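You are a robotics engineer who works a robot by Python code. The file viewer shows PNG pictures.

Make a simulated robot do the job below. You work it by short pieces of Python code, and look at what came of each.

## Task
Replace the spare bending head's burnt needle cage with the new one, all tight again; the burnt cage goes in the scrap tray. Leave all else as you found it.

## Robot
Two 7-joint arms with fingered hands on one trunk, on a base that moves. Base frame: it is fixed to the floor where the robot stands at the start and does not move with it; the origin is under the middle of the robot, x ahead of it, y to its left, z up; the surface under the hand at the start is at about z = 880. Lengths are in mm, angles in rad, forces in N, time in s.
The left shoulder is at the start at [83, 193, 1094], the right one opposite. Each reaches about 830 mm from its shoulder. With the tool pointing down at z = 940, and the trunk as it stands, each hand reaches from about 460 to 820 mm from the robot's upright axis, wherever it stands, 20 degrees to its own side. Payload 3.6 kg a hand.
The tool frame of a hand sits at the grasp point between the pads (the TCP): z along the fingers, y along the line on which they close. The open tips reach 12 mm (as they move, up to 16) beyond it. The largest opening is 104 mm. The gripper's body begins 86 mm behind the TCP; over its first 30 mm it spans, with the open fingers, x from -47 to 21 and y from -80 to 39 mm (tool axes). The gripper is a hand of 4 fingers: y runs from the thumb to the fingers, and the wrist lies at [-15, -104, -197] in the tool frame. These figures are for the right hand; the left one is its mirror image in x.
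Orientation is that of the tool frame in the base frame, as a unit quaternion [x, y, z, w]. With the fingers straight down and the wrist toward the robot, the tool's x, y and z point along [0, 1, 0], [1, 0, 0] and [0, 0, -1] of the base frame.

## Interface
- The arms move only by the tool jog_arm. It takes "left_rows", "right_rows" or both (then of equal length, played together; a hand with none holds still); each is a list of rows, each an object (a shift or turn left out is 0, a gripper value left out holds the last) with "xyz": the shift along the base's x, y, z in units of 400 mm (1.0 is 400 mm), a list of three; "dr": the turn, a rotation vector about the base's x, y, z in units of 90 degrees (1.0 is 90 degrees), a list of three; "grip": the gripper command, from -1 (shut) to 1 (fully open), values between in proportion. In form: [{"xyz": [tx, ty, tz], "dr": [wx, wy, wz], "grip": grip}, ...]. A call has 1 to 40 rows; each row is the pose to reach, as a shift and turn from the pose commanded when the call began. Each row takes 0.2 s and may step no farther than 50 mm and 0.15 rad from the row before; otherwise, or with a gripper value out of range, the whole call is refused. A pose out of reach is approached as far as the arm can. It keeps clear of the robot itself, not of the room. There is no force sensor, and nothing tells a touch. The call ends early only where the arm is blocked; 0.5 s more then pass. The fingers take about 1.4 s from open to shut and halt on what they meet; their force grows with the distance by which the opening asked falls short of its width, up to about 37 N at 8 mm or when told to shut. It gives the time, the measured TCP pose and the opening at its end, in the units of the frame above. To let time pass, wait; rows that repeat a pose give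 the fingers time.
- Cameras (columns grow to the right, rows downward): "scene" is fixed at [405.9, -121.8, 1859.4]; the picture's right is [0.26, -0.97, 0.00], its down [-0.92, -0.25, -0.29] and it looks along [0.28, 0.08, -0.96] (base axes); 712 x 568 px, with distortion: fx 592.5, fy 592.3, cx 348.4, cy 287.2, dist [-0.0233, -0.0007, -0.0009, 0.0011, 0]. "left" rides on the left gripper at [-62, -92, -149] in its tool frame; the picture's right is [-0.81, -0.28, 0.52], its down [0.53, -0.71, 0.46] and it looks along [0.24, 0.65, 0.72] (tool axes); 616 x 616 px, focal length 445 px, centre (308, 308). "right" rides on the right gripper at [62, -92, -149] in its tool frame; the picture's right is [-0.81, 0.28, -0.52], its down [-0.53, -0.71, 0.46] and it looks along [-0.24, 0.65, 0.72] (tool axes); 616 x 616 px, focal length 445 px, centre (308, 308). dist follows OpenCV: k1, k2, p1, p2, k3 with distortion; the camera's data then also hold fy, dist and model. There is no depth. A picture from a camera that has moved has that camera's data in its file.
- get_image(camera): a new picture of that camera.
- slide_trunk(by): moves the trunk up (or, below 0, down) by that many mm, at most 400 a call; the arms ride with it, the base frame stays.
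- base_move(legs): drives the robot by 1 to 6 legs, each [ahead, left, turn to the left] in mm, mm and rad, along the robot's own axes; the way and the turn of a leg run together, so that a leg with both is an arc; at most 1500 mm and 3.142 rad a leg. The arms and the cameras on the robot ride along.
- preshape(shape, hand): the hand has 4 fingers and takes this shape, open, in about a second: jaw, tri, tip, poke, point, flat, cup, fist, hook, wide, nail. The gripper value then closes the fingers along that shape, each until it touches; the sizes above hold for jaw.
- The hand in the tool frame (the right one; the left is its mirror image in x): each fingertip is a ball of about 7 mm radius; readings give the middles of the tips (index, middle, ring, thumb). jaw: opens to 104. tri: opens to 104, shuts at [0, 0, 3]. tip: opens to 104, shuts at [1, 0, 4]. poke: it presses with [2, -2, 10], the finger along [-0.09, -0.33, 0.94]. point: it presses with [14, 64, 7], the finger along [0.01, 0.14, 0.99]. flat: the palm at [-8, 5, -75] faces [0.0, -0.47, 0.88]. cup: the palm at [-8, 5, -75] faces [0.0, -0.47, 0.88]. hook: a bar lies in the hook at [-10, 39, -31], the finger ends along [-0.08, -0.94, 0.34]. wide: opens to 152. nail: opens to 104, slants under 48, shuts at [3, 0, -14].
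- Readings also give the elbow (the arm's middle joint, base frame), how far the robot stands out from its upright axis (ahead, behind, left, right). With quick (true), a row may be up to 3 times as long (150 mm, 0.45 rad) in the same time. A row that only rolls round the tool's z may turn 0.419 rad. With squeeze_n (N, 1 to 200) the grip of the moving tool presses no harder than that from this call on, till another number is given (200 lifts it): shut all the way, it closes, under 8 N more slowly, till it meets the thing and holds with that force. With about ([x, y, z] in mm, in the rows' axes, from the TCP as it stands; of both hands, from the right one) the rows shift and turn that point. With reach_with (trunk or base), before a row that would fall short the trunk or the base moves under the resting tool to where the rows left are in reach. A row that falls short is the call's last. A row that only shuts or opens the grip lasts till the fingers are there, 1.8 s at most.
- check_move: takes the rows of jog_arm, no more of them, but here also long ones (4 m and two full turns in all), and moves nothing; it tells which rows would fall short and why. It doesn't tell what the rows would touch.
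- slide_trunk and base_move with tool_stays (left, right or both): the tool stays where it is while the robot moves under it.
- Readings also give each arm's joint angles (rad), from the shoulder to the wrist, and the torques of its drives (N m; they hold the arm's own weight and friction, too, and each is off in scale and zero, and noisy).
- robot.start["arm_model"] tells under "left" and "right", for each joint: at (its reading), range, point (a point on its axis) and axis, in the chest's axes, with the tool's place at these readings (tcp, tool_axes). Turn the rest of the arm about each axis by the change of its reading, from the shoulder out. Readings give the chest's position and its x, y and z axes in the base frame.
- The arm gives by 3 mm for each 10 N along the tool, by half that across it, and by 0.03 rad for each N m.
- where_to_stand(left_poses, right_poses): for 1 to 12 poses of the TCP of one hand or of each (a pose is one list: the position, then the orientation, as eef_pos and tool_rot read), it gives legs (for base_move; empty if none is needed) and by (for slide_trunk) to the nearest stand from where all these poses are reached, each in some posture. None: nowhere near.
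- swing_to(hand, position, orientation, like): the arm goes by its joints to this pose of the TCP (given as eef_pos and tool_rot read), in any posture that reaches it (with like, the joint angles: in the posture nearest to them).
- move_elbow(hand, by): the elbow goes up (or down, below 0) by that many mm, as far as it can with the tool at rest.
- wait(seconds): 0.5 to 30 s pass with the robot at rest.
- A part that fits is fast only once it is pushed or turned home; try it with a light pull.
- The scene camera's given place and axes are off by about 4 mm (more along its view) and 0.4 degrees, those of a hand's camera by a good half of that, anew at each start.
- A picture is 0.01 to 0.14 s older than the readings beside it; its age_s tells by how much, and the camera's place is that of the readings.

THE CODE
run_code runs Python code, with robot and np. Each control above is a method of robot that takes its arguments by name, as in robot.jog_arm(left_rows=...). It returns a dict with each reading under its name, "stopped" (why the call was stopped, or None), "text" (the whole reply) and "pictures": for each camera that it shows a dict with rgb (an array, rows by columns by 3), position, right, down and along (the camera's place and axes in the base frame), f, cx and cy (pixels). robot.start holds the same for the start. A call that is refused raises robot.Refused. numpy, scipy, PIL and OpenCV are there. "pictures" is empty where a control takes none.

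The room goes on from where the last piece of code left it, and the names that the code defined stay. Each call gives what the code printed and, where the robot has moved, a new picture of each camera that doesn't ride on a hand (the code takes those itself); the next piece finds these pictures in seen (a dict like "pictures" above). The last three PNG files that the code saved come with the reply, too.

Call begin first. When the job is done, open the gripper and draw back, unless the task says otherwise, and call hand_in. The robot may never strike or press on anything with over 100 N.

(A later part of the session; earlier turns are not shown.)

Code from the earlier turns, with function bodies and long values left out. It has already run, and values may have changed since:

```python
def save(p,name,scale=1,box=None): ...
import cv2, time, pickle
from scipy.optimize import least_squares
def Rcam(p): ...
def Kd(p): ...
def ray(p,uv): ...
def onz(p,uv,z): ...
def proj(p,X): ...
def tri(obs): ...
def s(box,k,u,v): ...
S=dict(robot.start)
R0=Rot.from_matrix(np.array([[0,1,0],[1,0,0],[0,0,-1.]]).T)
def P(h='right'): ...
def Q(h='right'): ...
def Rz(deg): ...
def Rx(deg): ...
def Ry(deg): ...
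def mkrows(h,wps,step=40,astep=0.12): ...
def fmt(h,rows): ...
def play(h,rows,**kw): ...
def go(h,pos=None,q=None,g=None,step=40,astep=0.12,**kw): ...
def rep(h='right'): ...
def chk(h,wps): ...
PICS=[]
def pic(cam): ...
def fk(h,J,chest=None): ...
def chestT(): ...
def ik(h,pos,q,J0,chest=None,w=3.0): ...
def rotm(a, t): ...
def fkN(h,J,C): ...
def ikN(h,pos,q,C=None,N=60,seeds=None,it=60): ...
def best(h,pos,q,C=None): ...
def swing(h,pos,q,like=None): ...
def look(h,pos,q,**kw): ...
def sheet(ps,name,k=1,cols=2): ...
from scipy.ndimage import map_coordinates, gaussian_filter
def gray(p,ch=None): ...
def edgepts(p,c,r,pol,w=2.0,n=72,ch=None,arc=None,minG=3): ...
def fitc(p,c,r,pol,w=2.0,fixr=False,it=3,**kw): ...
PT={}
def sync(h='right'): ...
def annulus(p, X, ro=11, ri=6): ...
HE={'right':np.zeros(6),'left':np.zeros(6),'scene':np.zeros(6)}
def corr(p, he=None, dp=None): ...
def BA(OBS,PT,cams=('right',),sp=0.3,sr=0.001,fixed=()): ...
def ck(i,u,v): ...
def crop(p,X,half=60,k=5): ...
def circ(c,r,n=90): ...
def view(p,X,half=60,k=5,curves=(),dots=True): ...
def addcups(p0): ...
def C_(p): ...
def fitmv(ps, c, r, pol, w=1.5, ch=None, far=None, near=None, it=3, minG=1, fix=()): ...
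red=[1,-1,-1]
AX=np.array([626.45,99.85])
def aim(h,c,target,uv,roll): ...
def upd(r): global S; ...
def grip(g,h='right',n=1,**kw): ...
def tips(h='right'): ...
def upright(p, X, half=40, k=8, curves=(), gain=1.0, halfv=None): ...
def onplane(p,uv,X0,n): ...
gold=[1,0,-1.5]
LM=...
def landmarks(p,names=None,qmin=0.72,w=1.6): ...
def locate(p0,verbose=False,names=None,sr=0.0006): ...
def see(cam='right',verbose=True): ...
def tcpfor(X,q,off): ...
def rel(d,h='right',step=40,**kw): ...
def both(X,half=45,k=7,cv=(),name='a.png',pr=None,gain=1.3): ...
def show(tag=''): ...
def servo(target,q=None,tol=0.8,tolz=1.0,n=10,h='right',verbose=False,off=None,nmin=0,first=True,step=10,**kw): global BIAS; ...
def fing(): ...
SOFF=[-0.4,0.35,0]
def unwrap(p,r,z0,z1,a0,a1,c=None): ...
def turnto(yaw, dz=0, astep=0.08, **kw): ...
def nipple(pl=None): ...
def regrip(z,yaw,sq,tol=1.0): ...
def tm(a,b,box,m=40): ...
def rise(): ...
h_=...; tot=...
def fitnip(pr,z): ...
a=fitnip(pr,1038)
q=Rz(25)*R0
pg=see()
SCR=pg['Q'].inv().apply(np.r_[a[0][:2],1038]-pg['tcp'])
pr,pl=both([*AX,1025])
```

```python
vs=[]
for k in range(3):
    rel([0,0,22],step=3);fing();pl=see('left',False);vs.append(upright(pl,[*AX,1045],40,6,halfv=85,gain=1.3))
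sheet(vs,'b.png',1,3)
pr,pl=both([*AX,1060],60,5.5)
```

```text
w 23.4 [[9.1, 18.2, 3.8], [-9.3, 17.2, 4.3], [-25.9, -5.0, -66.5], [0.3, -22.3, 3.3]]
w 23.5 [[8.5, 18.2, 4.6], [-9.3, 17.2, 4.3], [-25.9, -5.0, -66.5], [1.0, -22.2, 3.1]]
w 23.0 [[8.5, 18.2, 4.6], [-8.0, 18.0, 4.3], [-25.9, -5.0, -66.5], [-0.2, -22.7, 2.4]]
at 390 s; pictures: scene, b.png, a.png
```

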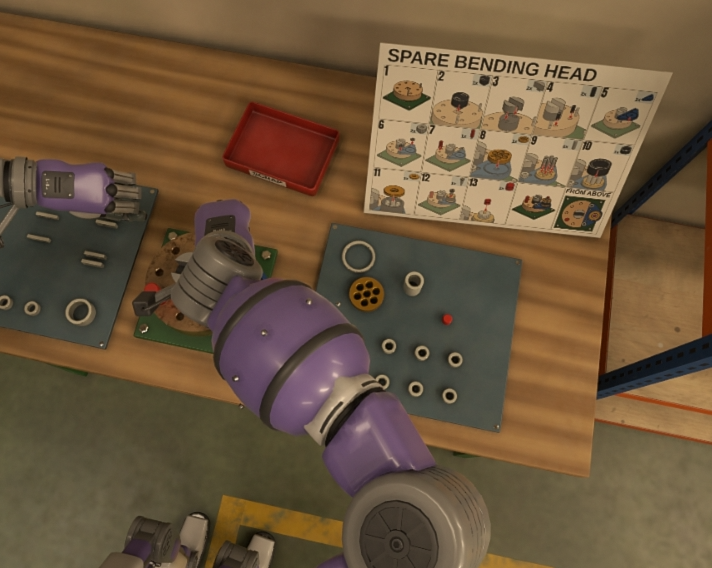

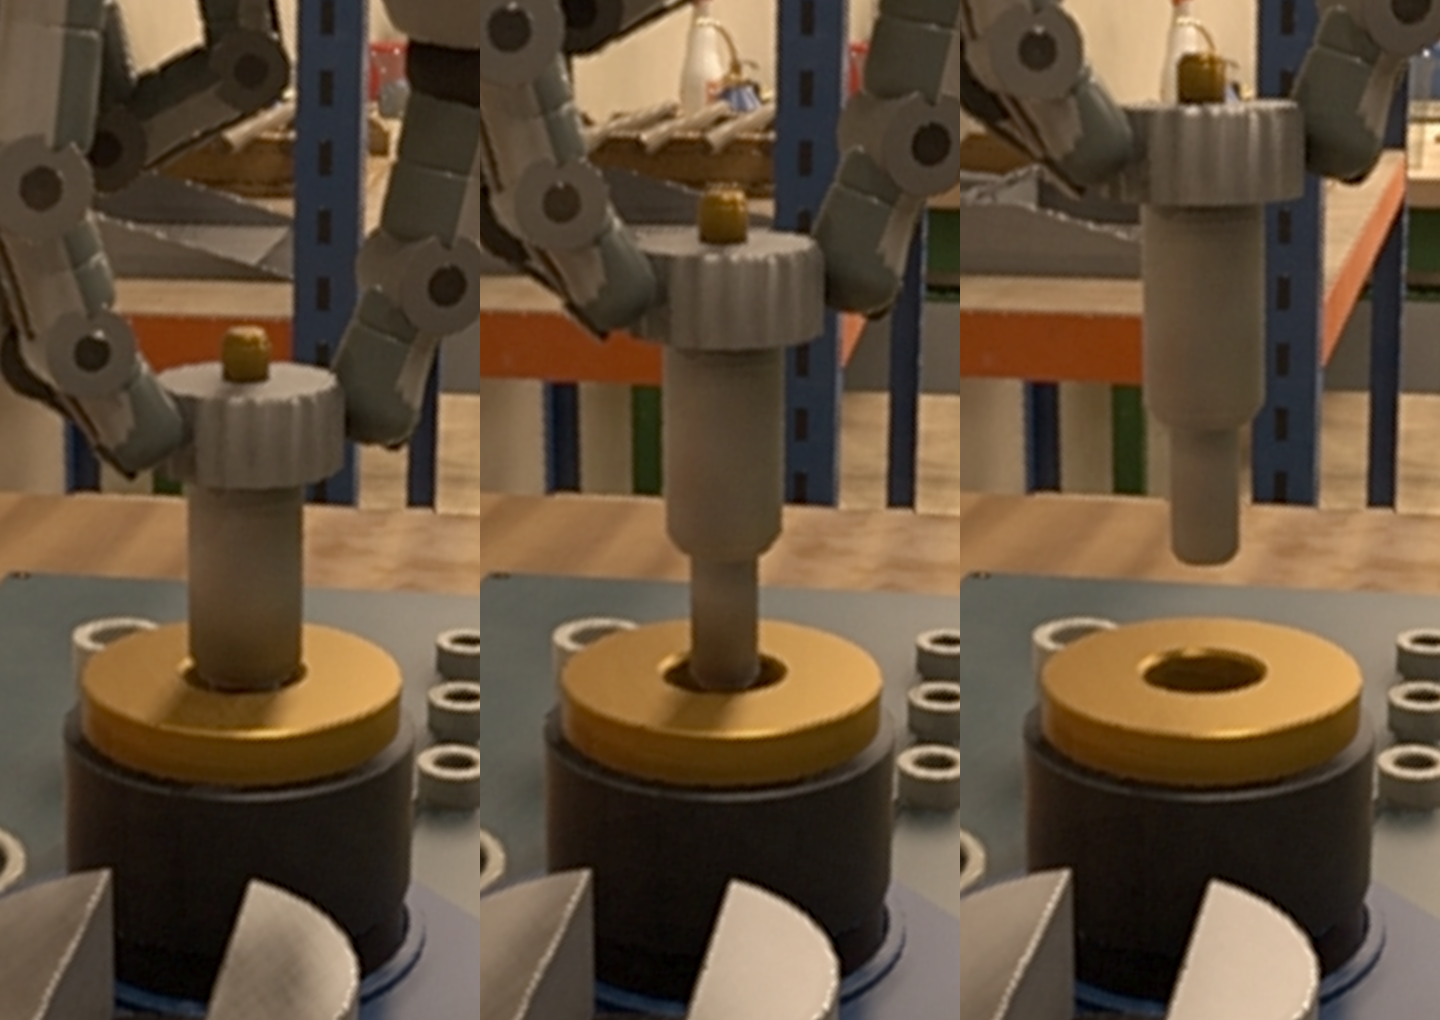

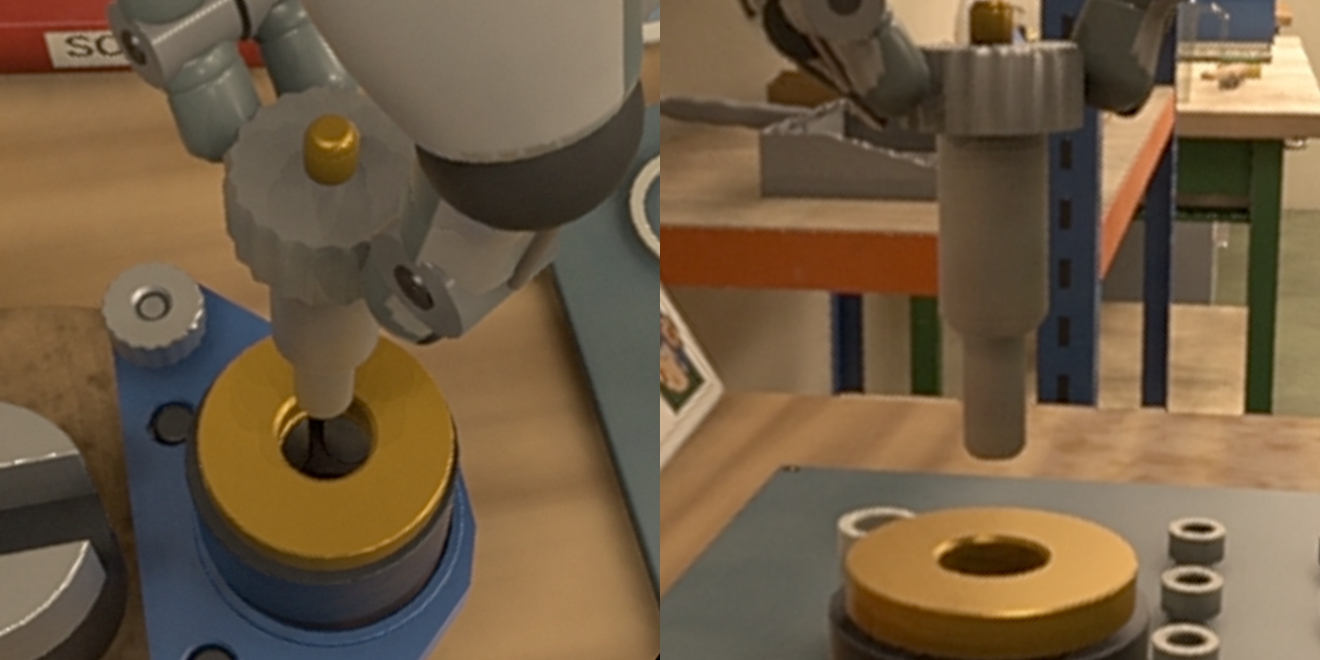

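```python
def lat(p,X,r,dz=3,w=3.0,axis=(0,0,1),sides=(1,1)):
    # lateral place of an upright cylinder's silhouette near X; returns plane (normal, point), score, radius
    X=np.array(X,float);ax=np.array(axis,float);ax/=np.linalg.norm(ax)
    a=X-p['position'];n=np.cross(a,ax);n/=np.linalg.norm(n)
    ts=np.arange(-r-w-1,r+w+1.001,0.1);zs=np.linspace(-dz,dz,13)
    W=X+ts[None,:,None]*n+zs[:,None,None]*ax
    uv=proj(p,W.reshape(-1,3)).reshape(len(zs),len(ts),2)
    v=np.stack([map_coordinates(p['rgb'][...,c].astype(float),[uv[...,1],uv[...,0]],order=3) for c in range(3)],-1)
    g=np.sqrt(np.linalg.norm(np.gradient(v,axis=1),axis=2)*10).mean(0)
    bs=[]
    for rr_ in np.arange(r-0.4,r+0.41,0.1) if all(sides) else [r]:
        for c in np.arange(-w,w+.01,0.05):
            bs.append((sides[0]*np.interp(c-rr_,ts,g)+sides[1]*np.interp(c+rr_,ts,g),c,rr_))
    sc_,c,rr_=max(bs)
    return n,X+c*n,round(sc_,1),round(rr_,2),round(c,2)
def cross2(A,B,z):
    M=np.array([A[0][:2],B[0][:2]]);b=np.array([A[0]@A[1]-A[0][2]*z,B[0]@B[1]-B[0][2]*z])
    return np.r_[np.linalg.solve(M,b),z]
def tool(p,X): return p['Q'].inv().apply(np.array(X)-p['tcp'])
def world(p,x): return p['tcp']+p['Q'].apply(x)
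print(pr['L'],pl['L'],pr['tcp'])
for d,r_ in((68,5.5),(40,9.7),(28,9.7)):
    X=world(pr,SCR+[0,0,d]);A=lat(pr,X,r_);B=lat(pl,X,r_);Y=cross2(A,B,X[2]);print(d,A[2:],B[2:],Y,tool(pr,Y))
X=world(pr,SCR+[0,0,74])
cv=[circ(X,5.5,30),circ(X+[0,0,23],9.7,30),circ(X+[0,0,60],16,40),circ(X+[0,0,74],16,40)]
sheet([upright(p,X+[0,0,35],35,8,cv,1.3,halfv=55) for p in(pr,pl)],'a.png')
```

```text
['nutA', 'nutB', 'dowA', 'ring'] ['nutA'] [ 627.81   99.72 1110.38]
68 (np.float64(15.0), np.float64(5.9), np.float64(-0.8)) (np.float64(20.5), np.float64(5.6), np.float64(1.9)) [ 625.24  101.25 1039.99] [ 2.48 -2.19 70.37]
40 (np.float64(14.4), np.float64(10.1), np.float64(-0.2)) (np.float64(16.8), np.float64(10.0), np.float64(1.4)) [ 625.73  100.47 1067.99] [ 1.57 -1.87 42.37]
28 (np.float64(9.8), np.float64(10.1), np.float64(-3.0)) (np.float64(18.2), np.float64(9.8), np.float64(1.3)) [ 625.09  103.33 1079.99] [ 4.43 -1.14 30.38]
at 390 s; pictures: a.png
```

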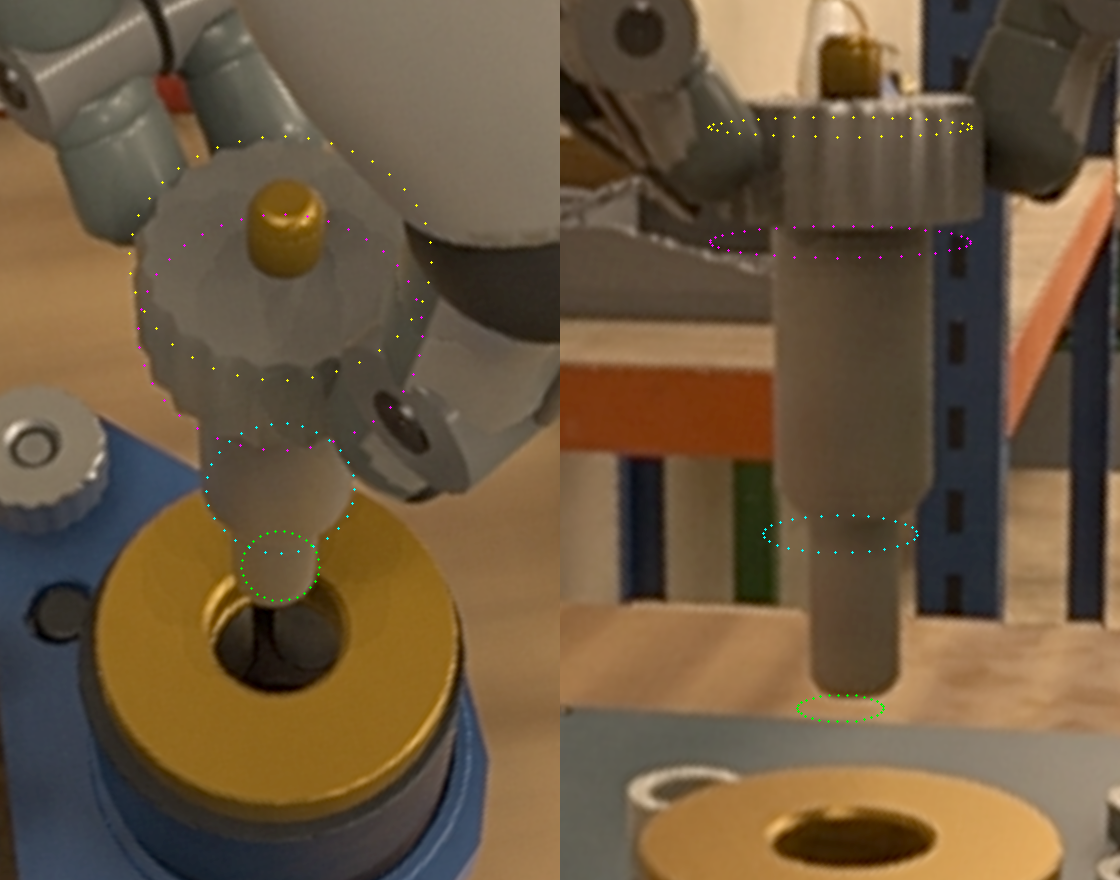

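```python
# reference: the first left picture with fingers well above; refine its 6-dof pose on rims
p0=PICS[ims_id] if 'ims_id' in globals() else [p for p in PICS if p['cam']=='left'][3]
def imgedges(p,c,r,pol,wpx=2.5,n=48,ch=None,minG=3):
    g=gaussian_filter(gray(p,ch),0.5);C=circ(c,r,n+1)[:-1];uv=proj(p,C);t=np.roll(uv,-1,0)-np.roll(uv,1,0)
    nn=np.c_[t[:,1],-t[:,0]];nn/=np.linalg.norm(nn,axis=1)[:,None];nn*=np.sign(((uv-proj(p,c))*nn).sum(1))[:,None]
    ts=np.arange(-wpx,wpx+.01,.1);U=uv[:,None]+ts[None,:,None]*nn[:,None]
    v=map_coordinates(g,[U[...,1],U[...,0]],order=3,mode='nearest');d=np.gradient(v,axis=1)*10;d=np.abs(d) if pol==0 else d*pol
    i=d.argmax(1);k=np.arange(n);ok=(i>0)&(i<len(ts)-1)&(d[k,i]>minG)&(uv.min(1)>4)&(uv.max(1)<612)
    return C[ok],U[k,i][ok],nn[ok]
he=np.zeros(6)
for it in range(4):
    p=corr(p0,he);E=[imgedges(p,PT[n],*LM[n][:2],wpx=2.0 if it<2 else 1.2,ch=LM[n][2]) for n in['nutA','nutB','dowA','ring','c0','c1','c2','c3','c4','c5']]
    E.append(imgedges(p,np.r_[AX,1044.7],7.5,-1,ch=red,wpx=1.5));E[-1]=tuple(a[(E[-1][0][:,1]<AX[1])] for a in E[-1])
    Cc,U,N=[np.concatenate([e[i] for e in E]) for i in range(3)]
    s_=least_squares(lambda h:np.r_[((proj(corr(p0,h),Cc)-U)*N).sum(1)/0.3,h/np.r_[[2]*3,[.004]*3]],he,loss='cauchy',x_scale=np.r_[[1]*3,[.002]*3]);he=s_.x
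print(he[:3],np.degrees(he[3:]),len(U),np.median(np.abs(s_.fun))*.3)
PLR=corr(p0,he)
cv=[circ([*AX,1044.7],7.5,30),circ([*AX,1031],16,40),circ([*AX,1016],27,50),np.r_[circ(PT['nutA'],3,12),circ(PT['nutB'],3,12),circ(PT['dowA'],6.4,20),circ(PT['ring'],28.5,40)],np.concatenate([circ(PT['c%d'%i],11.5,20) for i in range(6)])]
save(upright(PLR,[*AX,1000],90,7,cv,1.3,halfv=60),'a.png')
save(p0,'b.png',2)
```

```text
[-0.27  0.46  0.69] [ 0.17  0.1  -0.08] 463 0.20619160954759283
at 390 s; pictures: a.png, b.png
```

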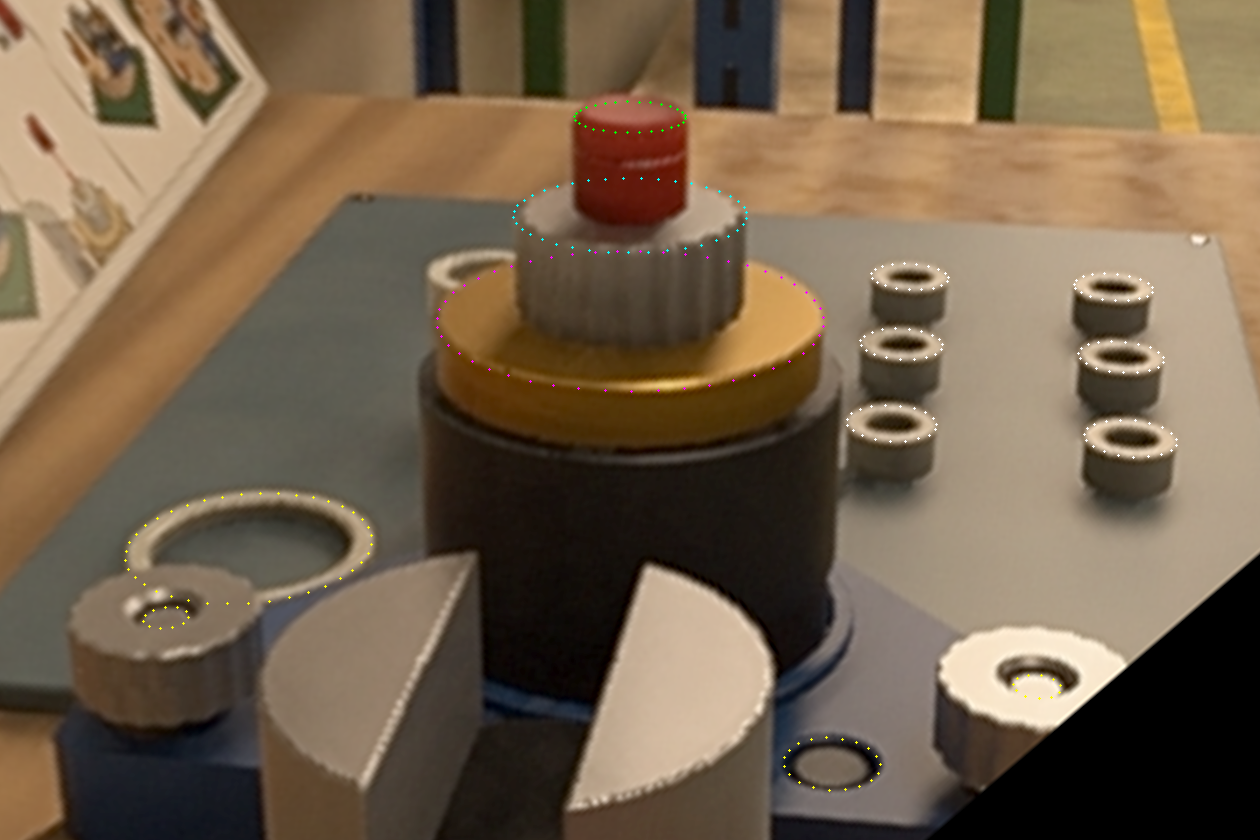

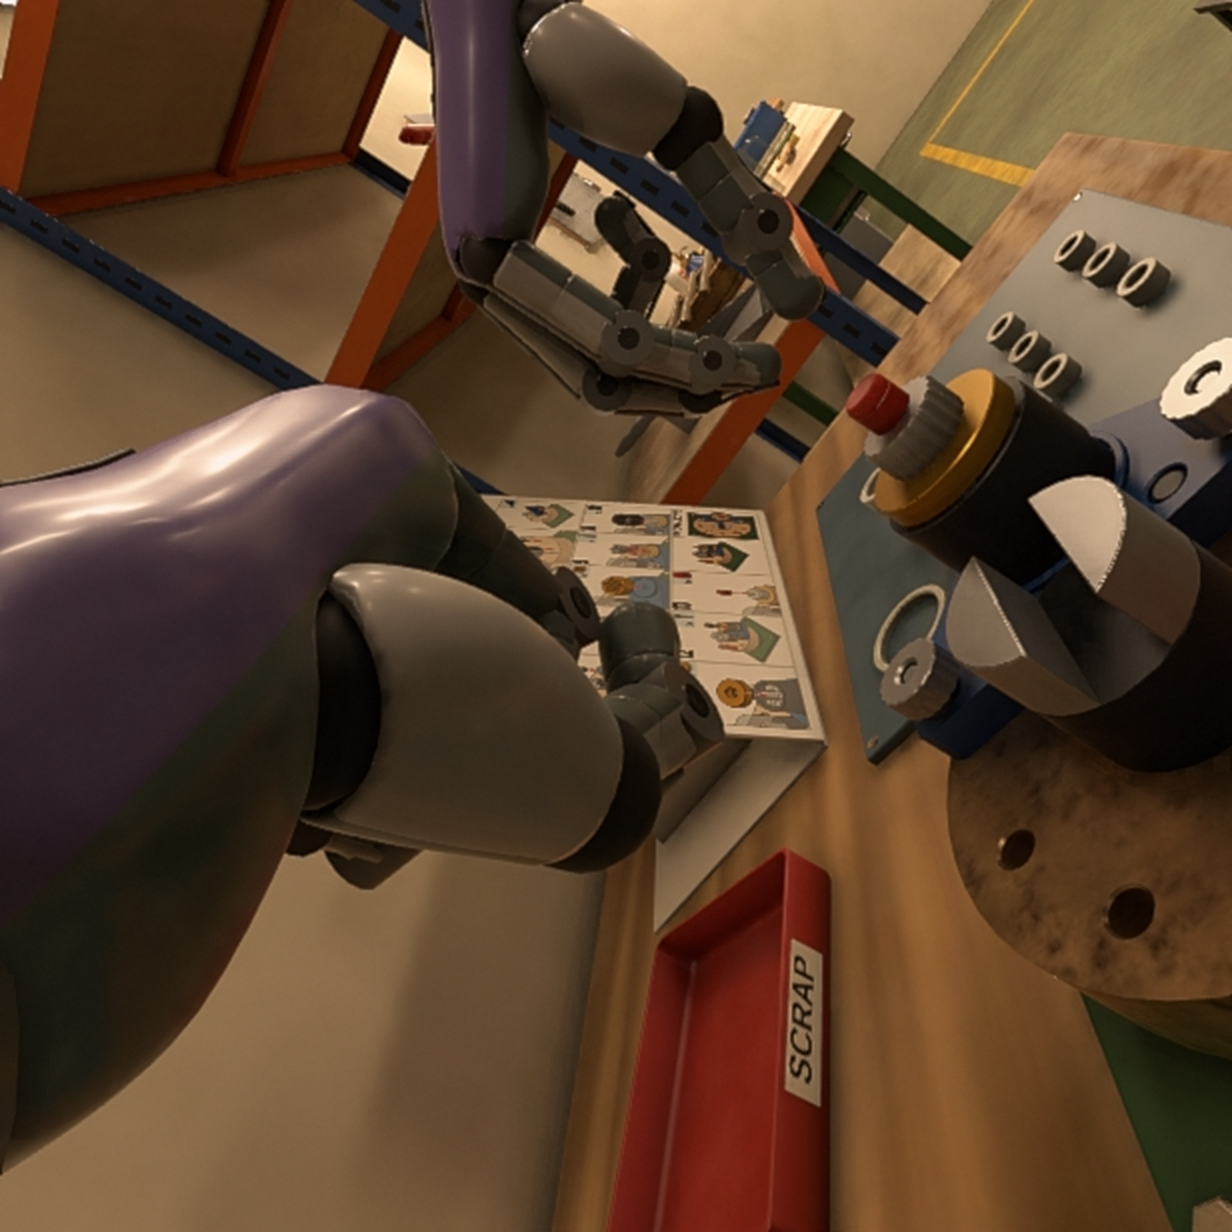

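```python
HE['left']=he
LREF=[(proj(PLR,PT[n]),PT[n]) for n in['nutA','nutB','dowA','c3','c4','c5','c0','c1','c2']]
for uv,z in[((508,424),951),((565,456),951),((486,281),1000),((548,352),1000),((586,320),1000),((437,375),885),((539,98),885),((412,370),880),((393,427),905)]:
    LREF.append((np.array(uv,float),onz(PLR,np.array(uv,float),z)))
def locateL(p0,verbose=False):
    g0=cv2.cvtColor(PLR['rgb'],cv2.COLOR_RGB2GRAY).astype('f4');g1=cv2.cvtColor(p0['rgb'],cv2.COLOR_RGB2GRAY).astype('f4')
    p=corr(p0);X=[];U=[]
    for uv,x in LREF:
        e=proj(p,x)
        if e.min()<5 or e.max()>611: continue
        t=cv2.getRectSubPix(g0,(17,17),tuple(map(float,uv)));s_=cv2.getRectSubPix(g1,(29,29),tuple(map(float,e)))
        r=cv2.matchTemplate(s_,t,cv2.TM_CCOEFF_NORMED);_,mx,_,l=cv2.minMaxLoc(r)
        if mx<0.88 or min(l)==0 or max(l)==12: continue
        a,b,c=r[l[1],l[0]-1:l[0]+2];dx=(a-c)/(2*(a-2*b+c));a,b,c=r[l[1]-1:l[1]+2,l[0]];dy=(a-c)/(2*(a-2*b+c))
        X.append(x);U.append(e+[l[0]+dx-6,l[1]+dy-6])
    dp=np.zeros(6)
    if X:
        X=np.array(X);U=np.array(U)
        s_=least_squares(lambda d:np.r_[(proj(corr(p0,None,d),X)-U).ravel()/0.2,d/np.r_[[0.8]*3,[.001]*3]],dp,loss='soft_l1',x_scale=np.r_[[1]*3,[.002]*3]);dp=s_.x
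    p=corr(p0,None,dp);p['L']=list(range(len(X)));p['dp']=dp
    if verbose: print('  locL n',len(X),'dp',dp[:3],np.degrees(dp[3:]),'res',np.round(np.median(np.abs(s_.fun[:2*len(X)]))*.2,2))
    return p
def see(cam='right',verbose=True): return locate(pic(cam),verbose) if cam=='right' else locateL(pic(cam),verbose)
pl=see('left');pr=see()
for d,r_ in((66,5.7),(38,9.9)):
    X=world(pr,SCR+[0,0,d]);A=lat(pr,X,r_);B=lat(pl,X,r_);Y=cross2(A,B,X[2]);print(d,A[2:],B[2:],Y,tool(pr,Y))
    if d==66: Yt=Y
X=Yt-[0,0,5]
cv=[circ(X,5,30),circ(X+[0,0,23],9.7,30),circ(X+[0,0,60],16,40),circ(X+[0,0,74],16,40)]
print(tool(pr,X))
sheet([upright(p,X+[0,0,35],35,8,cv,1.3,halfv=55) for p in(pr,pl)],'a.png')
```

```text
locL n 17 dp [ 0.73 -0.59 -1.11] [-0.11  0.03  0.07] res 0.1
  loc right ['nutA', 'nutB', 'dowA', 'ring'] dp [ 0.01 -0.08 -1.23] tcp [ 627.81   99.72 1110.37] res 0.92
66 (np.float64(14.8), np.float64(6.0), np.float64(-0.9)) (np.float64(21.5), np.float64(5.7), np.float64(1.9)) [ 625.21  101.35 1041.99] [ 2.58 -2.16 68.37]
38 (np.float64(16.1), np.float64(10.3), np.float64(-0.0)) (np.float64(16.0), np.float64(9.9), np.float64(1.3)) [ 625.87  100.25 1069.99] [ 1.31 -1.83 40.37]
[ 2.58 -2.2  73.37]
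at 390 s; pictures: a.png
```

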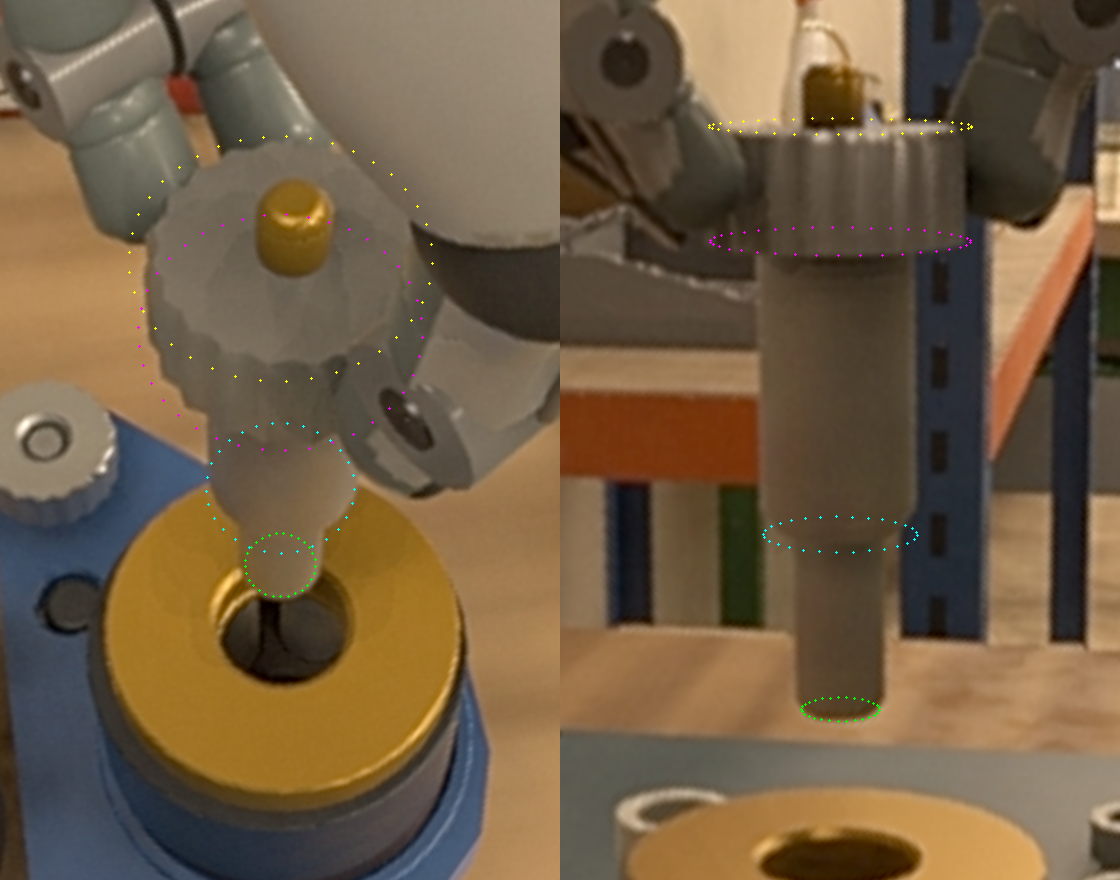

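```python
def resid(p0,sr=0.0006):
    p=locate(p0,sr=sr);print(p0['id'],'tcp',p['tcp'],'dp',p['dp'][:3],np.degrees(p['dp'][3:]),{n:tuple(np.round(u-proj(p,PT[n]),1).tolist()) for n,u in landmarks(p)})
rp=[p for p in PICS if p['cam']=='right']
for p in rp[-40::6]+[rp[-1],rp[25],rp[30],rp[40]]: resid(p)
```

```text
167 tcp [ 625.56   99.63 1038.31] dp [ 0.56  0.03 -0.69] [ 0.04 -0.   -0.08] {'nutA': (-0.0, -0.0), 'nutB': (0.2, -0.1), 'dowB': (-0.5, 0.7), 'c0': (0.1, 0.0), 'c1': (0.1, -0.1), 'c3': (0.2, -0.1), 'c4': (0.1, -0.0), 'c5': (-0.1, -0.1)}
176 tcp [ 627.17  100.66 1038.07] dp [ 1.27  0.86 -1.23] [ 0.07 -0.02 -0.  ] {'nutA': (0.0, -0.2), 'nutB': (0.1, -0.0), 'dowB': (-0.7, 0.7), 'c0': (0.0, 0.0), 'c1': (-0.0, -0.1), 'c3': (0.2, 0.0), 'c4': (0.2, 0.1), 'c5': (-0.0, -0.0)}
184 tcp [ 625.64   99.68 1037.95] dp [-0.26  0.18 -0.85] [ 0.02 -0.    0.02] {'nutA': (-0.1, -0.2), 'nutB': (0.2, -0.2), 'dowA': (0.2, 0.0), 'dowB': (-0.6, 0.5), 'c0': (0.1, -0.1), 'c1': (0.1, 0.1), 'c3': (0.1, 0.0), 'c4': (0.1, 0.1), 'c5': (-0.2, 0.0)}
193 tcp [ 627.2    99.89 1041.74] dp [-0.9   0.99 -0.06] [ 0.   -0.   -0.01] {'nutA': (-0.0, -0.1), 'nutB': (0.0, -0.2), 'dowA': (0.4, -0.0), 'dowB': (-0.5, 0.5), 'c0': (-0.1, -0.1), 'c1': (-0.1, 0.0), 'c3': (0.1, 0.1), 'c4': (0.1, 0.0)}
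201 tcp [ 625.21   99.65 1041.71] dp [-0.09  0.95 -0.29] [ 0.05 -0.01 -0.02] {'nutA': (0.2, -0.4), 'nutB': (0.4, -0.0), 'dowA': (-1.1, 0.1), 'dowB': (-1.7, 0.4), 'c0': (0.0, -0.1), 'c1': (0.0, -0.1), 'c3': (0.2, 0.0), 'c4': (0.1, -0.0), 'c5': (-0.1, -0.1)}
208 tcp [ 626.44  100.48 1040.82] dp [-0.26  0.48 -0.88] [ 0.01 -0.    0.03] {'nutA': (0.4, 0.1), 'nutB': (-0.0, 0.0), 'dowA': (-0.8, -1.2), 'ring': (0.2, 0.5)}
214 tcp [ 628.13   99.18 1040.38] dp [0.03 0.68 0.08] [ 0.01 -0.    0.01] {'nutA': (0.5, 0.2), 'nutB': (-0.1, 0.1), 'dowA': (-0.7, -1.1), 'ring': (0.1, 0.1)}
223 tcp [ 627.81   99.72 1110.37] dp [ 0.01 -0.08 -1.23] [ 0.01 -0.    0.03] {'nutA': (0.1, 0.0), 'nutB': (0.0, 0.1), 'dowA': (-0.7, -0.9), 'ring': (0.2, 0.4)}
29 tcp [ 625.03   97.55 1070.14] dp [-0.27  0.35 -0.06] [ 0.02 -0.    0.03] {'nutA': (0.1, -0.1), 'nutB': (-0.0, 0.1), 'dowA': (0.0, -0.4), 'dowB': (-0.8, 0.1), 'ring': (0.2, 0.6)}
35 tcp [ 625.49  101.8  1070.87] dp [-0.81  1.1  -1.03] [ 0.02 -0.    0.04] {'nutA': (0.1, -0.0), 'nutB': (-0.0, 0.1), 'dowA': (-0.1, -0.4), 'ring': (0.2, 0.7)}
45 tcp [ 627.37   99.23 1069.39] dp [0.47 0.33 0.09] [ 0.01 -0.01  0.01] {'nutA': (0.1, -0.0), 'nutB': (-0.3, 0.0), 'dowA': (-0.0, -0.1), 'ring': (0.1, 0.3)}
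at 390 s; pictures: none, as the robot has not moved
```

```python
def ortho(p,c,half=40,k=8,curves=(),gain=1.3,halfv=None):
    # top view of the plane z=c[2]: up = +x, left = +y
    halfv=halfv or half
    uu,vv=np.meshgrid(np.arange(int(2*half*k)),np.arange(int(2*halfv*k)))
    W=np.stack([c[0]-(vv/k-halfv),c[1]-(uu/k-half),np.full(uu.shape,float(c[2]))],-1)
    uv=proj(p,W.reshape(-1,3)).reshape(*uu.shape,2).astype('f4')
    im=cv2.remap(p['rgb'],uv[...,0],uv[...,1],cv2.INTER_CUBIC);im=(255*(im/255.)**(1/gain)).astype('u1')
    cols=[(0,255,0),(0,255,255),(255,0,255),(255,255,0),(255,255,255),(255,80,80)]
    for j,cv_ in enumerate(curves):
        A=np.array(cv_).reshape(-1,3)
        for X in A: cv2.circle(im,(int(round((c[1]-X[1]+half)*k)),int(round((c[0]-X[0]+halfv)*k))),1 if len(A)>3 else 3,cols[j%6],-1)
    return im
LM.pop('dowA');LM.pop('dowB')
old=locate(PICS[35]);new=locate(PICS[214]);mid_=locate(PICS[193]);n2=locate(PICS[201])
cv=[circ(PT['dowA'],6.35,24),circ(PT['dowB'],6.35,24)]
sheet([ortho(p,PT['dowA']-[12,0,0],25,8,cv,1.8,35) for p in(old,new,mid_,n2)]+[ortho(p,PT['dowA']-[12,0,0],25,8,cv,1.8,35) for p in(PLR,pl)],'a.png',1,4)
```

```text
at 390 s; pictures: a.png
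```

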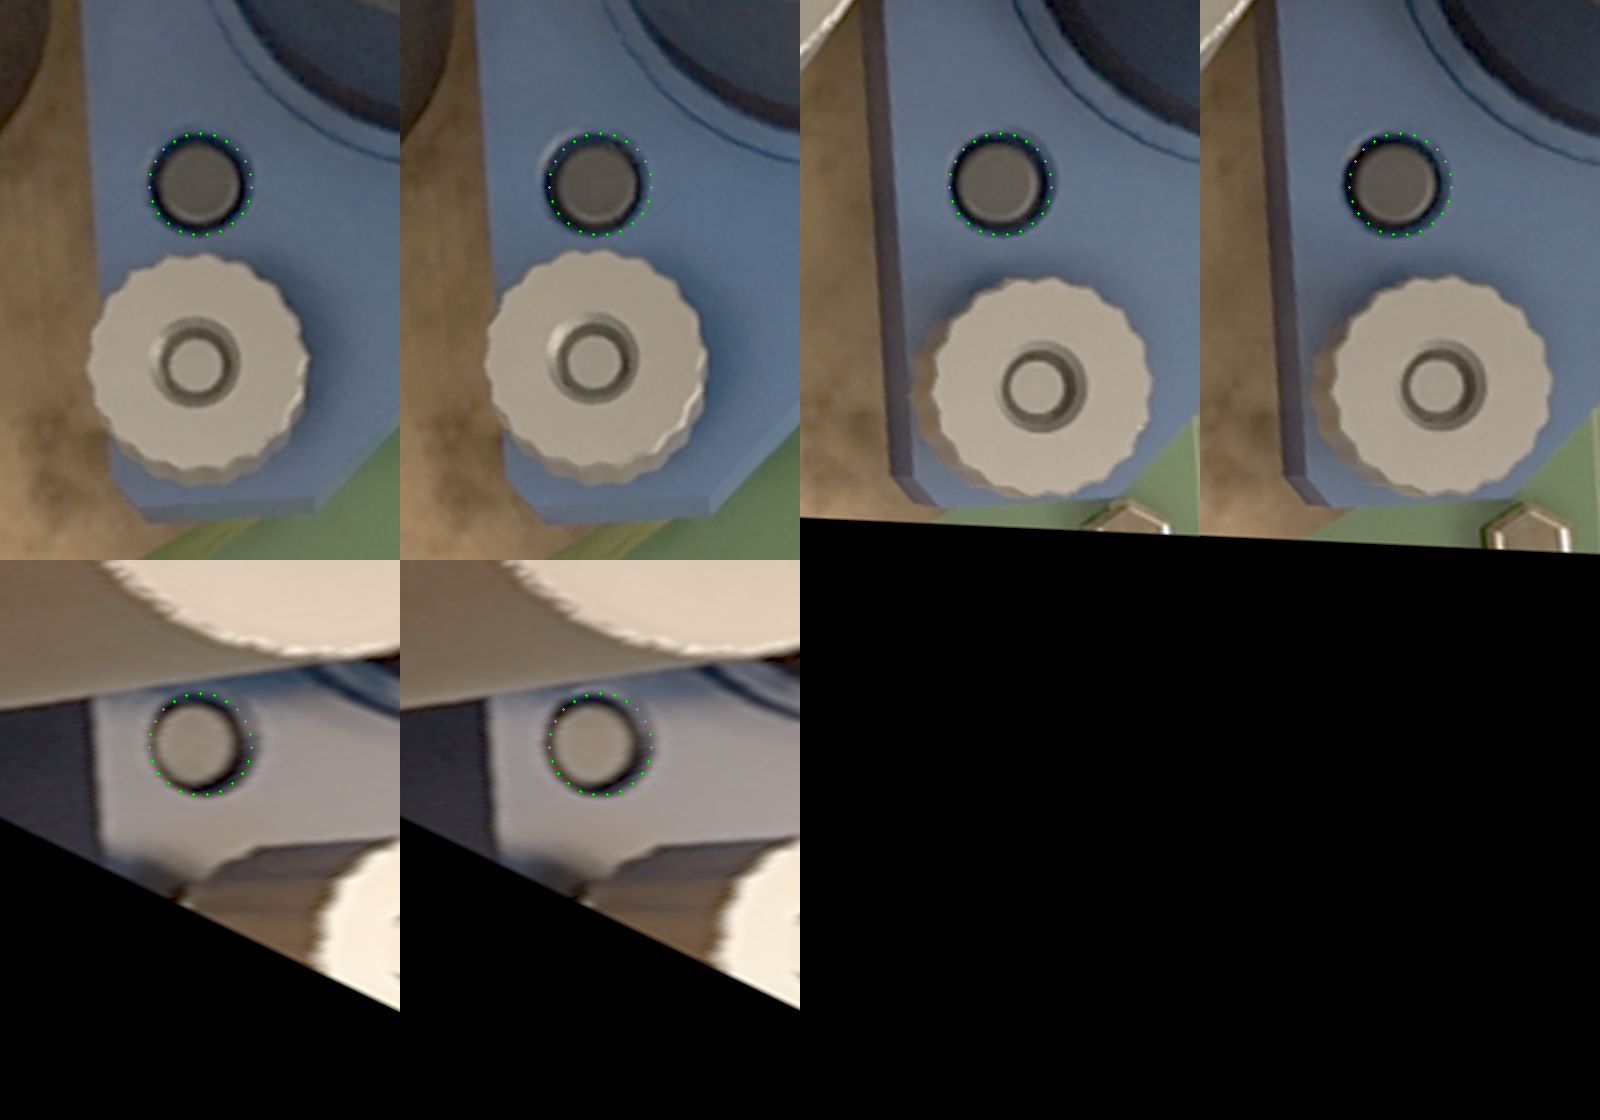

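```python
LREF=[a for i,a in enumerate(LREF) if i!=2]
TIP=np.array([2.3,-2.1,73.4]);SH=np.array([1.6,-1.9,50])
go('right',[640,-20,1115],step=20)
p=servo([*PT['tall'][:2],945],q,off=TIP,tol=1.5,tolz=2,step=20);fing();rep()
def screwcv(p,TIP=TIP): 
    X=world(p,TIP);return [circ(X,5,30),circ(X+[0,0,24],9.7,30),circ(X+[0,0,74],16,40)]
save(upright(p,[*PT['tall'][:2],955],50,8,screwcv(p)+[circ(PT['tall'],10.5,30)],1.3),'a.png')
```

```text
servo n 1 e [-1.08 -0.68  0.37] rot [-0.13  0.22 -0.17] LM 2 bias [ 0.85  0.3  -2.93]
w 22.8 [[8.5, 18.2, 4.6], [-8.0, 18.0, 4.3], [-25.9, -5.0, -66.5], [-0.2, -22.7, 2.4]]
right pos [ 725.4 -156.1 1017.8] err [ 0.3   0.71 -3.41] rot err(deg) [ 0.13 -0.22  0.16] w 22.8 J [ 2.03  0.83 -1.95  1.12  1.96 -0.72 -0.29] t 394.8
at 395 s; pictures: scene, a.png
```

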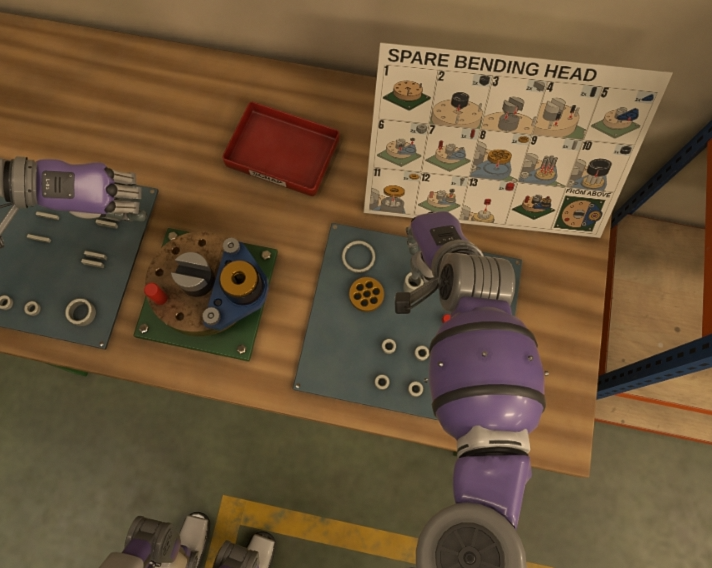

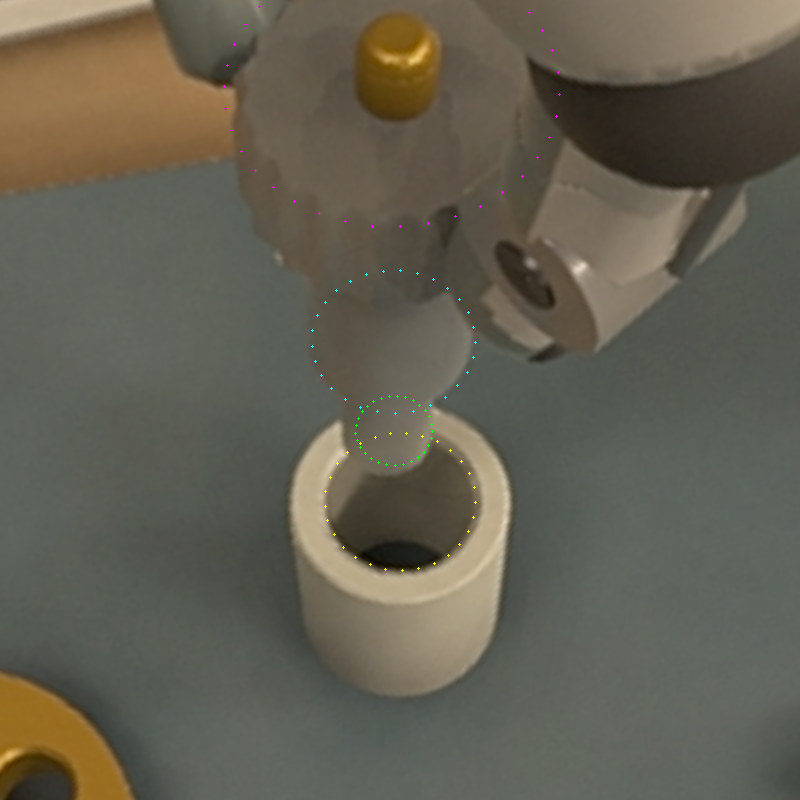

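```python
TIP=np.array([3.3,-3.0,73.4]);SH=np.array([2.3,-2.4,50])
p=servo([*PT['tall'][:2],929],q,off=SH,tol=1.0,tolz=1.5,step=5);fing()
a=upright(p,[*PT['tall'][:2],935],40,8,screwcv(p,TIP)+[circ(PT['tall'],10.5,30)],1.3)
rel([0,0,-14],step=2);p=see();fing();print(world(p,TIP))
b_=upright(p,[*PT['tall'][:2],935],40,8,screwcv(p,TIP)+[circ(PT['tall'],10.5,30)],1.3)
sheet([a,b_],'a.png')
```

```text
servo n 7 e [-0.15 -0.14 -0.24] rot [-0.13  0.22 -0.06] LM 1 bias [ 1.56  0.95 -2.39]
w 23.7 [[8.8, 17.7, 4.1], [-9.0, 17.0, 5.2], [-25.9, -5.0, -66.5], [-0.2, -23.0, 3.0]]
  loc right ['ring'] dp [0.73 0.54 0.68] tcp [ 725.83 -155.36  965.48] res 0.08
w 24.2 [[8.8, 17.7, 4.1], [-9.0, 17.0, 5.2], [-25.9, -5.0, -66.5], [-0.2, -23.0, 3.0]]
[ 722.2  -153.42  892.06]
at 404 s; pictures: scene, a.png
```

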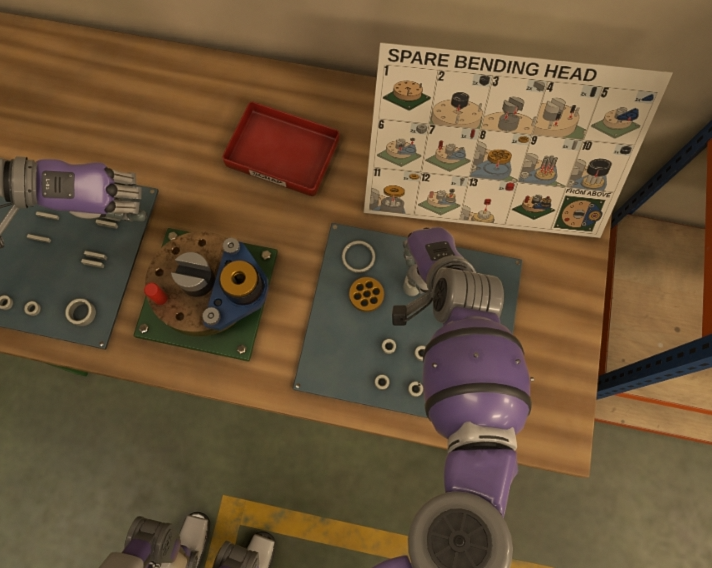

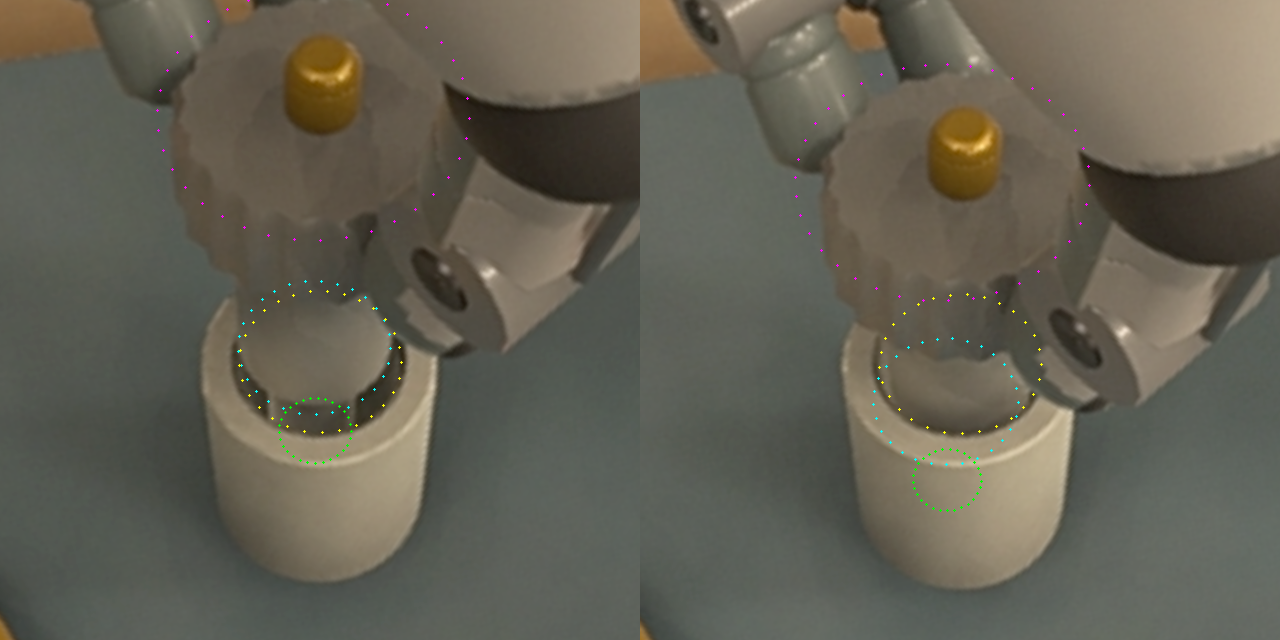

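```python
rel([0,-0.5,-7],step=2);p=see();print(world(p,TIP));fing()
grip(-0.3);grip(0.0);p=see()
a=upright(p,[*PT['tall'][:2],940],45,7,[circ([*PT['tall'][:2],959],16,40)],1.3)
rel([0,0,45],step=10);p=see()
b_=upright(p,[*PT['tall'][:2],940],45,7,[circ([*PT['tall'][:2],959],16,40)],1.3)
sheet([a,b_],'b.png')
LM.pop('tall')
go('right',[690,-100,1080],g=0.6,step=30);go('right',[626,100,1075],step=30)
pr,pl=both([*AX,1005],name='a.png');fing()
w1=fitc(pr,[*AX,1016],27,-1,2,ch=gold);w2=fitc(pr,[*AX,1017],11,0,2);print(w1,w2)
```

```text
loc right ['ring'] dp [ 0.4  -0.38  0.08] tcp [ 724.4  -156.58  959.78] res 0.04
[ 720.77 -154.65  886.36]
w 25.2 [[8.8, 17.7, 4.1], [-7.3, 17.3, 3.8], [-25.9, -5.0, -66.5], [0.0, -23.0, 3.2]]
  loc right ['ring'] dp [0.05 0.1  0.07] tcp [ 725.25 -157.7   957.77] res 0.01
  loc right ['ring'] dp [-0.05 -1.24 -0.22] tcp [ 725.95 -157.14 1002.48] res 0.06
w 82.6 [[9.3, 47.8, 3.2], [-8.5, 49.1, 3.6], [-24.8, -6.7, -55.0], [-0.6, -49.0, 3.0]]
(array([ 625.39,  101.11, 1016.  ]), np.float64(27.290673327839876), np.float64(0.5694444444444444)) (array([ 625.  ,  100.53, 1017.  ]), np.float64(10.390664152089656), np.float64(0.6805555555555556))
at 412 s; pictures: scene, b.png, a.png
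```

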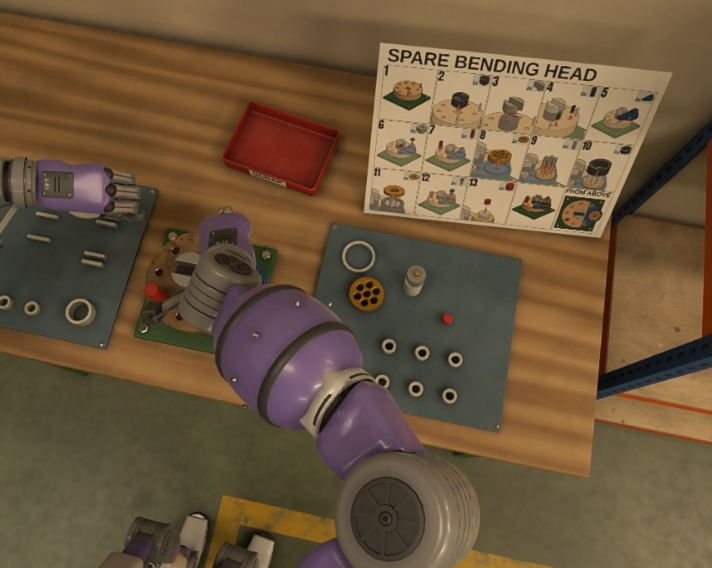

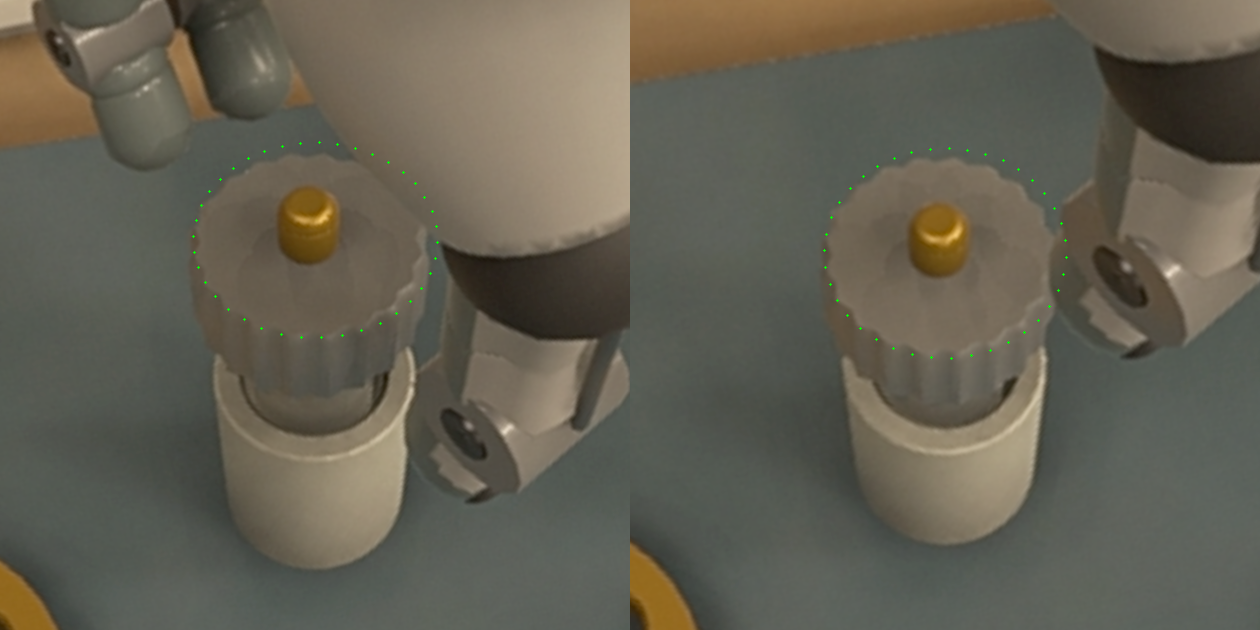

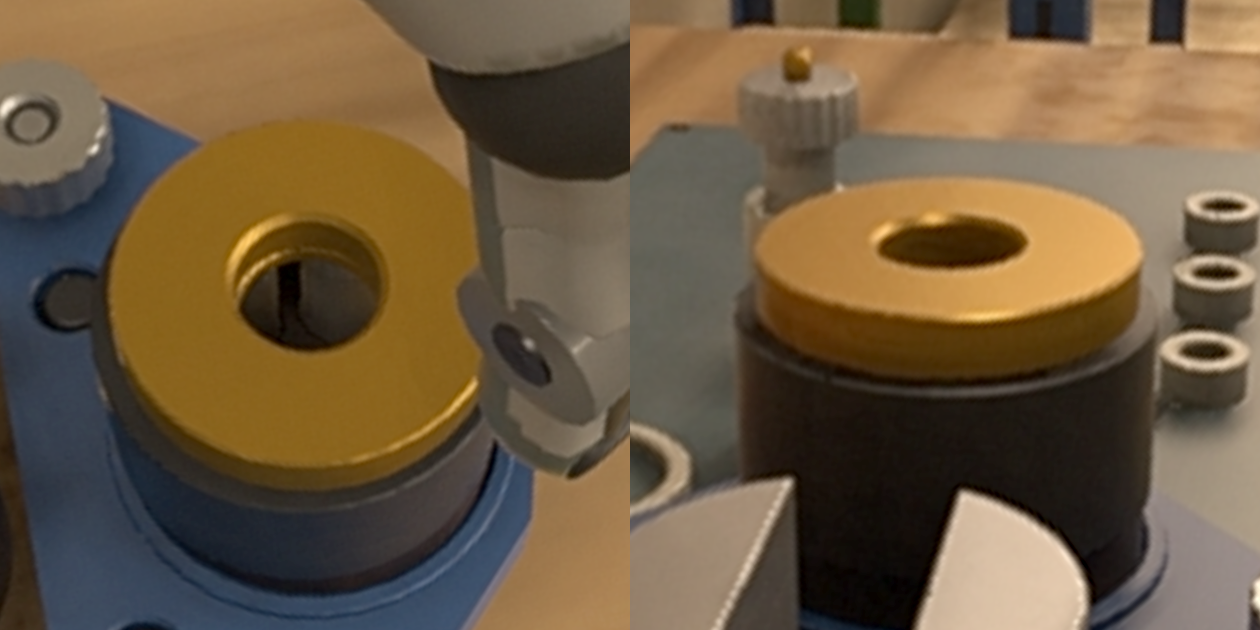

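```python
WC=np.array([625.3,100.8])
grip(0.45)
p=servo([*WC,1022.5],q,off=[-0.4,0,0],tol=1.0,tolz=0.6,step=8);fing()
pr,pl=both([*AX,1012],pr=p,half=55,k=6,name='b.png')
grip(-1,squeeze_n=10);fing()
pr,pl=both([*AX,1012],half=55,k=6)
```

```text
servo n 9 e [-0.21  0.34  1.76] rot [-0.16  0.22 -0.2 ] LM 3 bias [ 0.55  1.22 -2.9 ]
w 74.9 [[9.0, 44.8, 3.7], [-9.1, 45.3, 4.1], [-24.4, -7.1, -55.0], [-0.6, -46.5, 3.0]]
w 49.8 [[8.6, 29.8, 4.0], [-9.4, 31.2, 3.4], [-24.4, -7.1, -55.0], [0.5, -35.7, 3.1]]
at 423 s; pictures: scene, b.png, a.png
```

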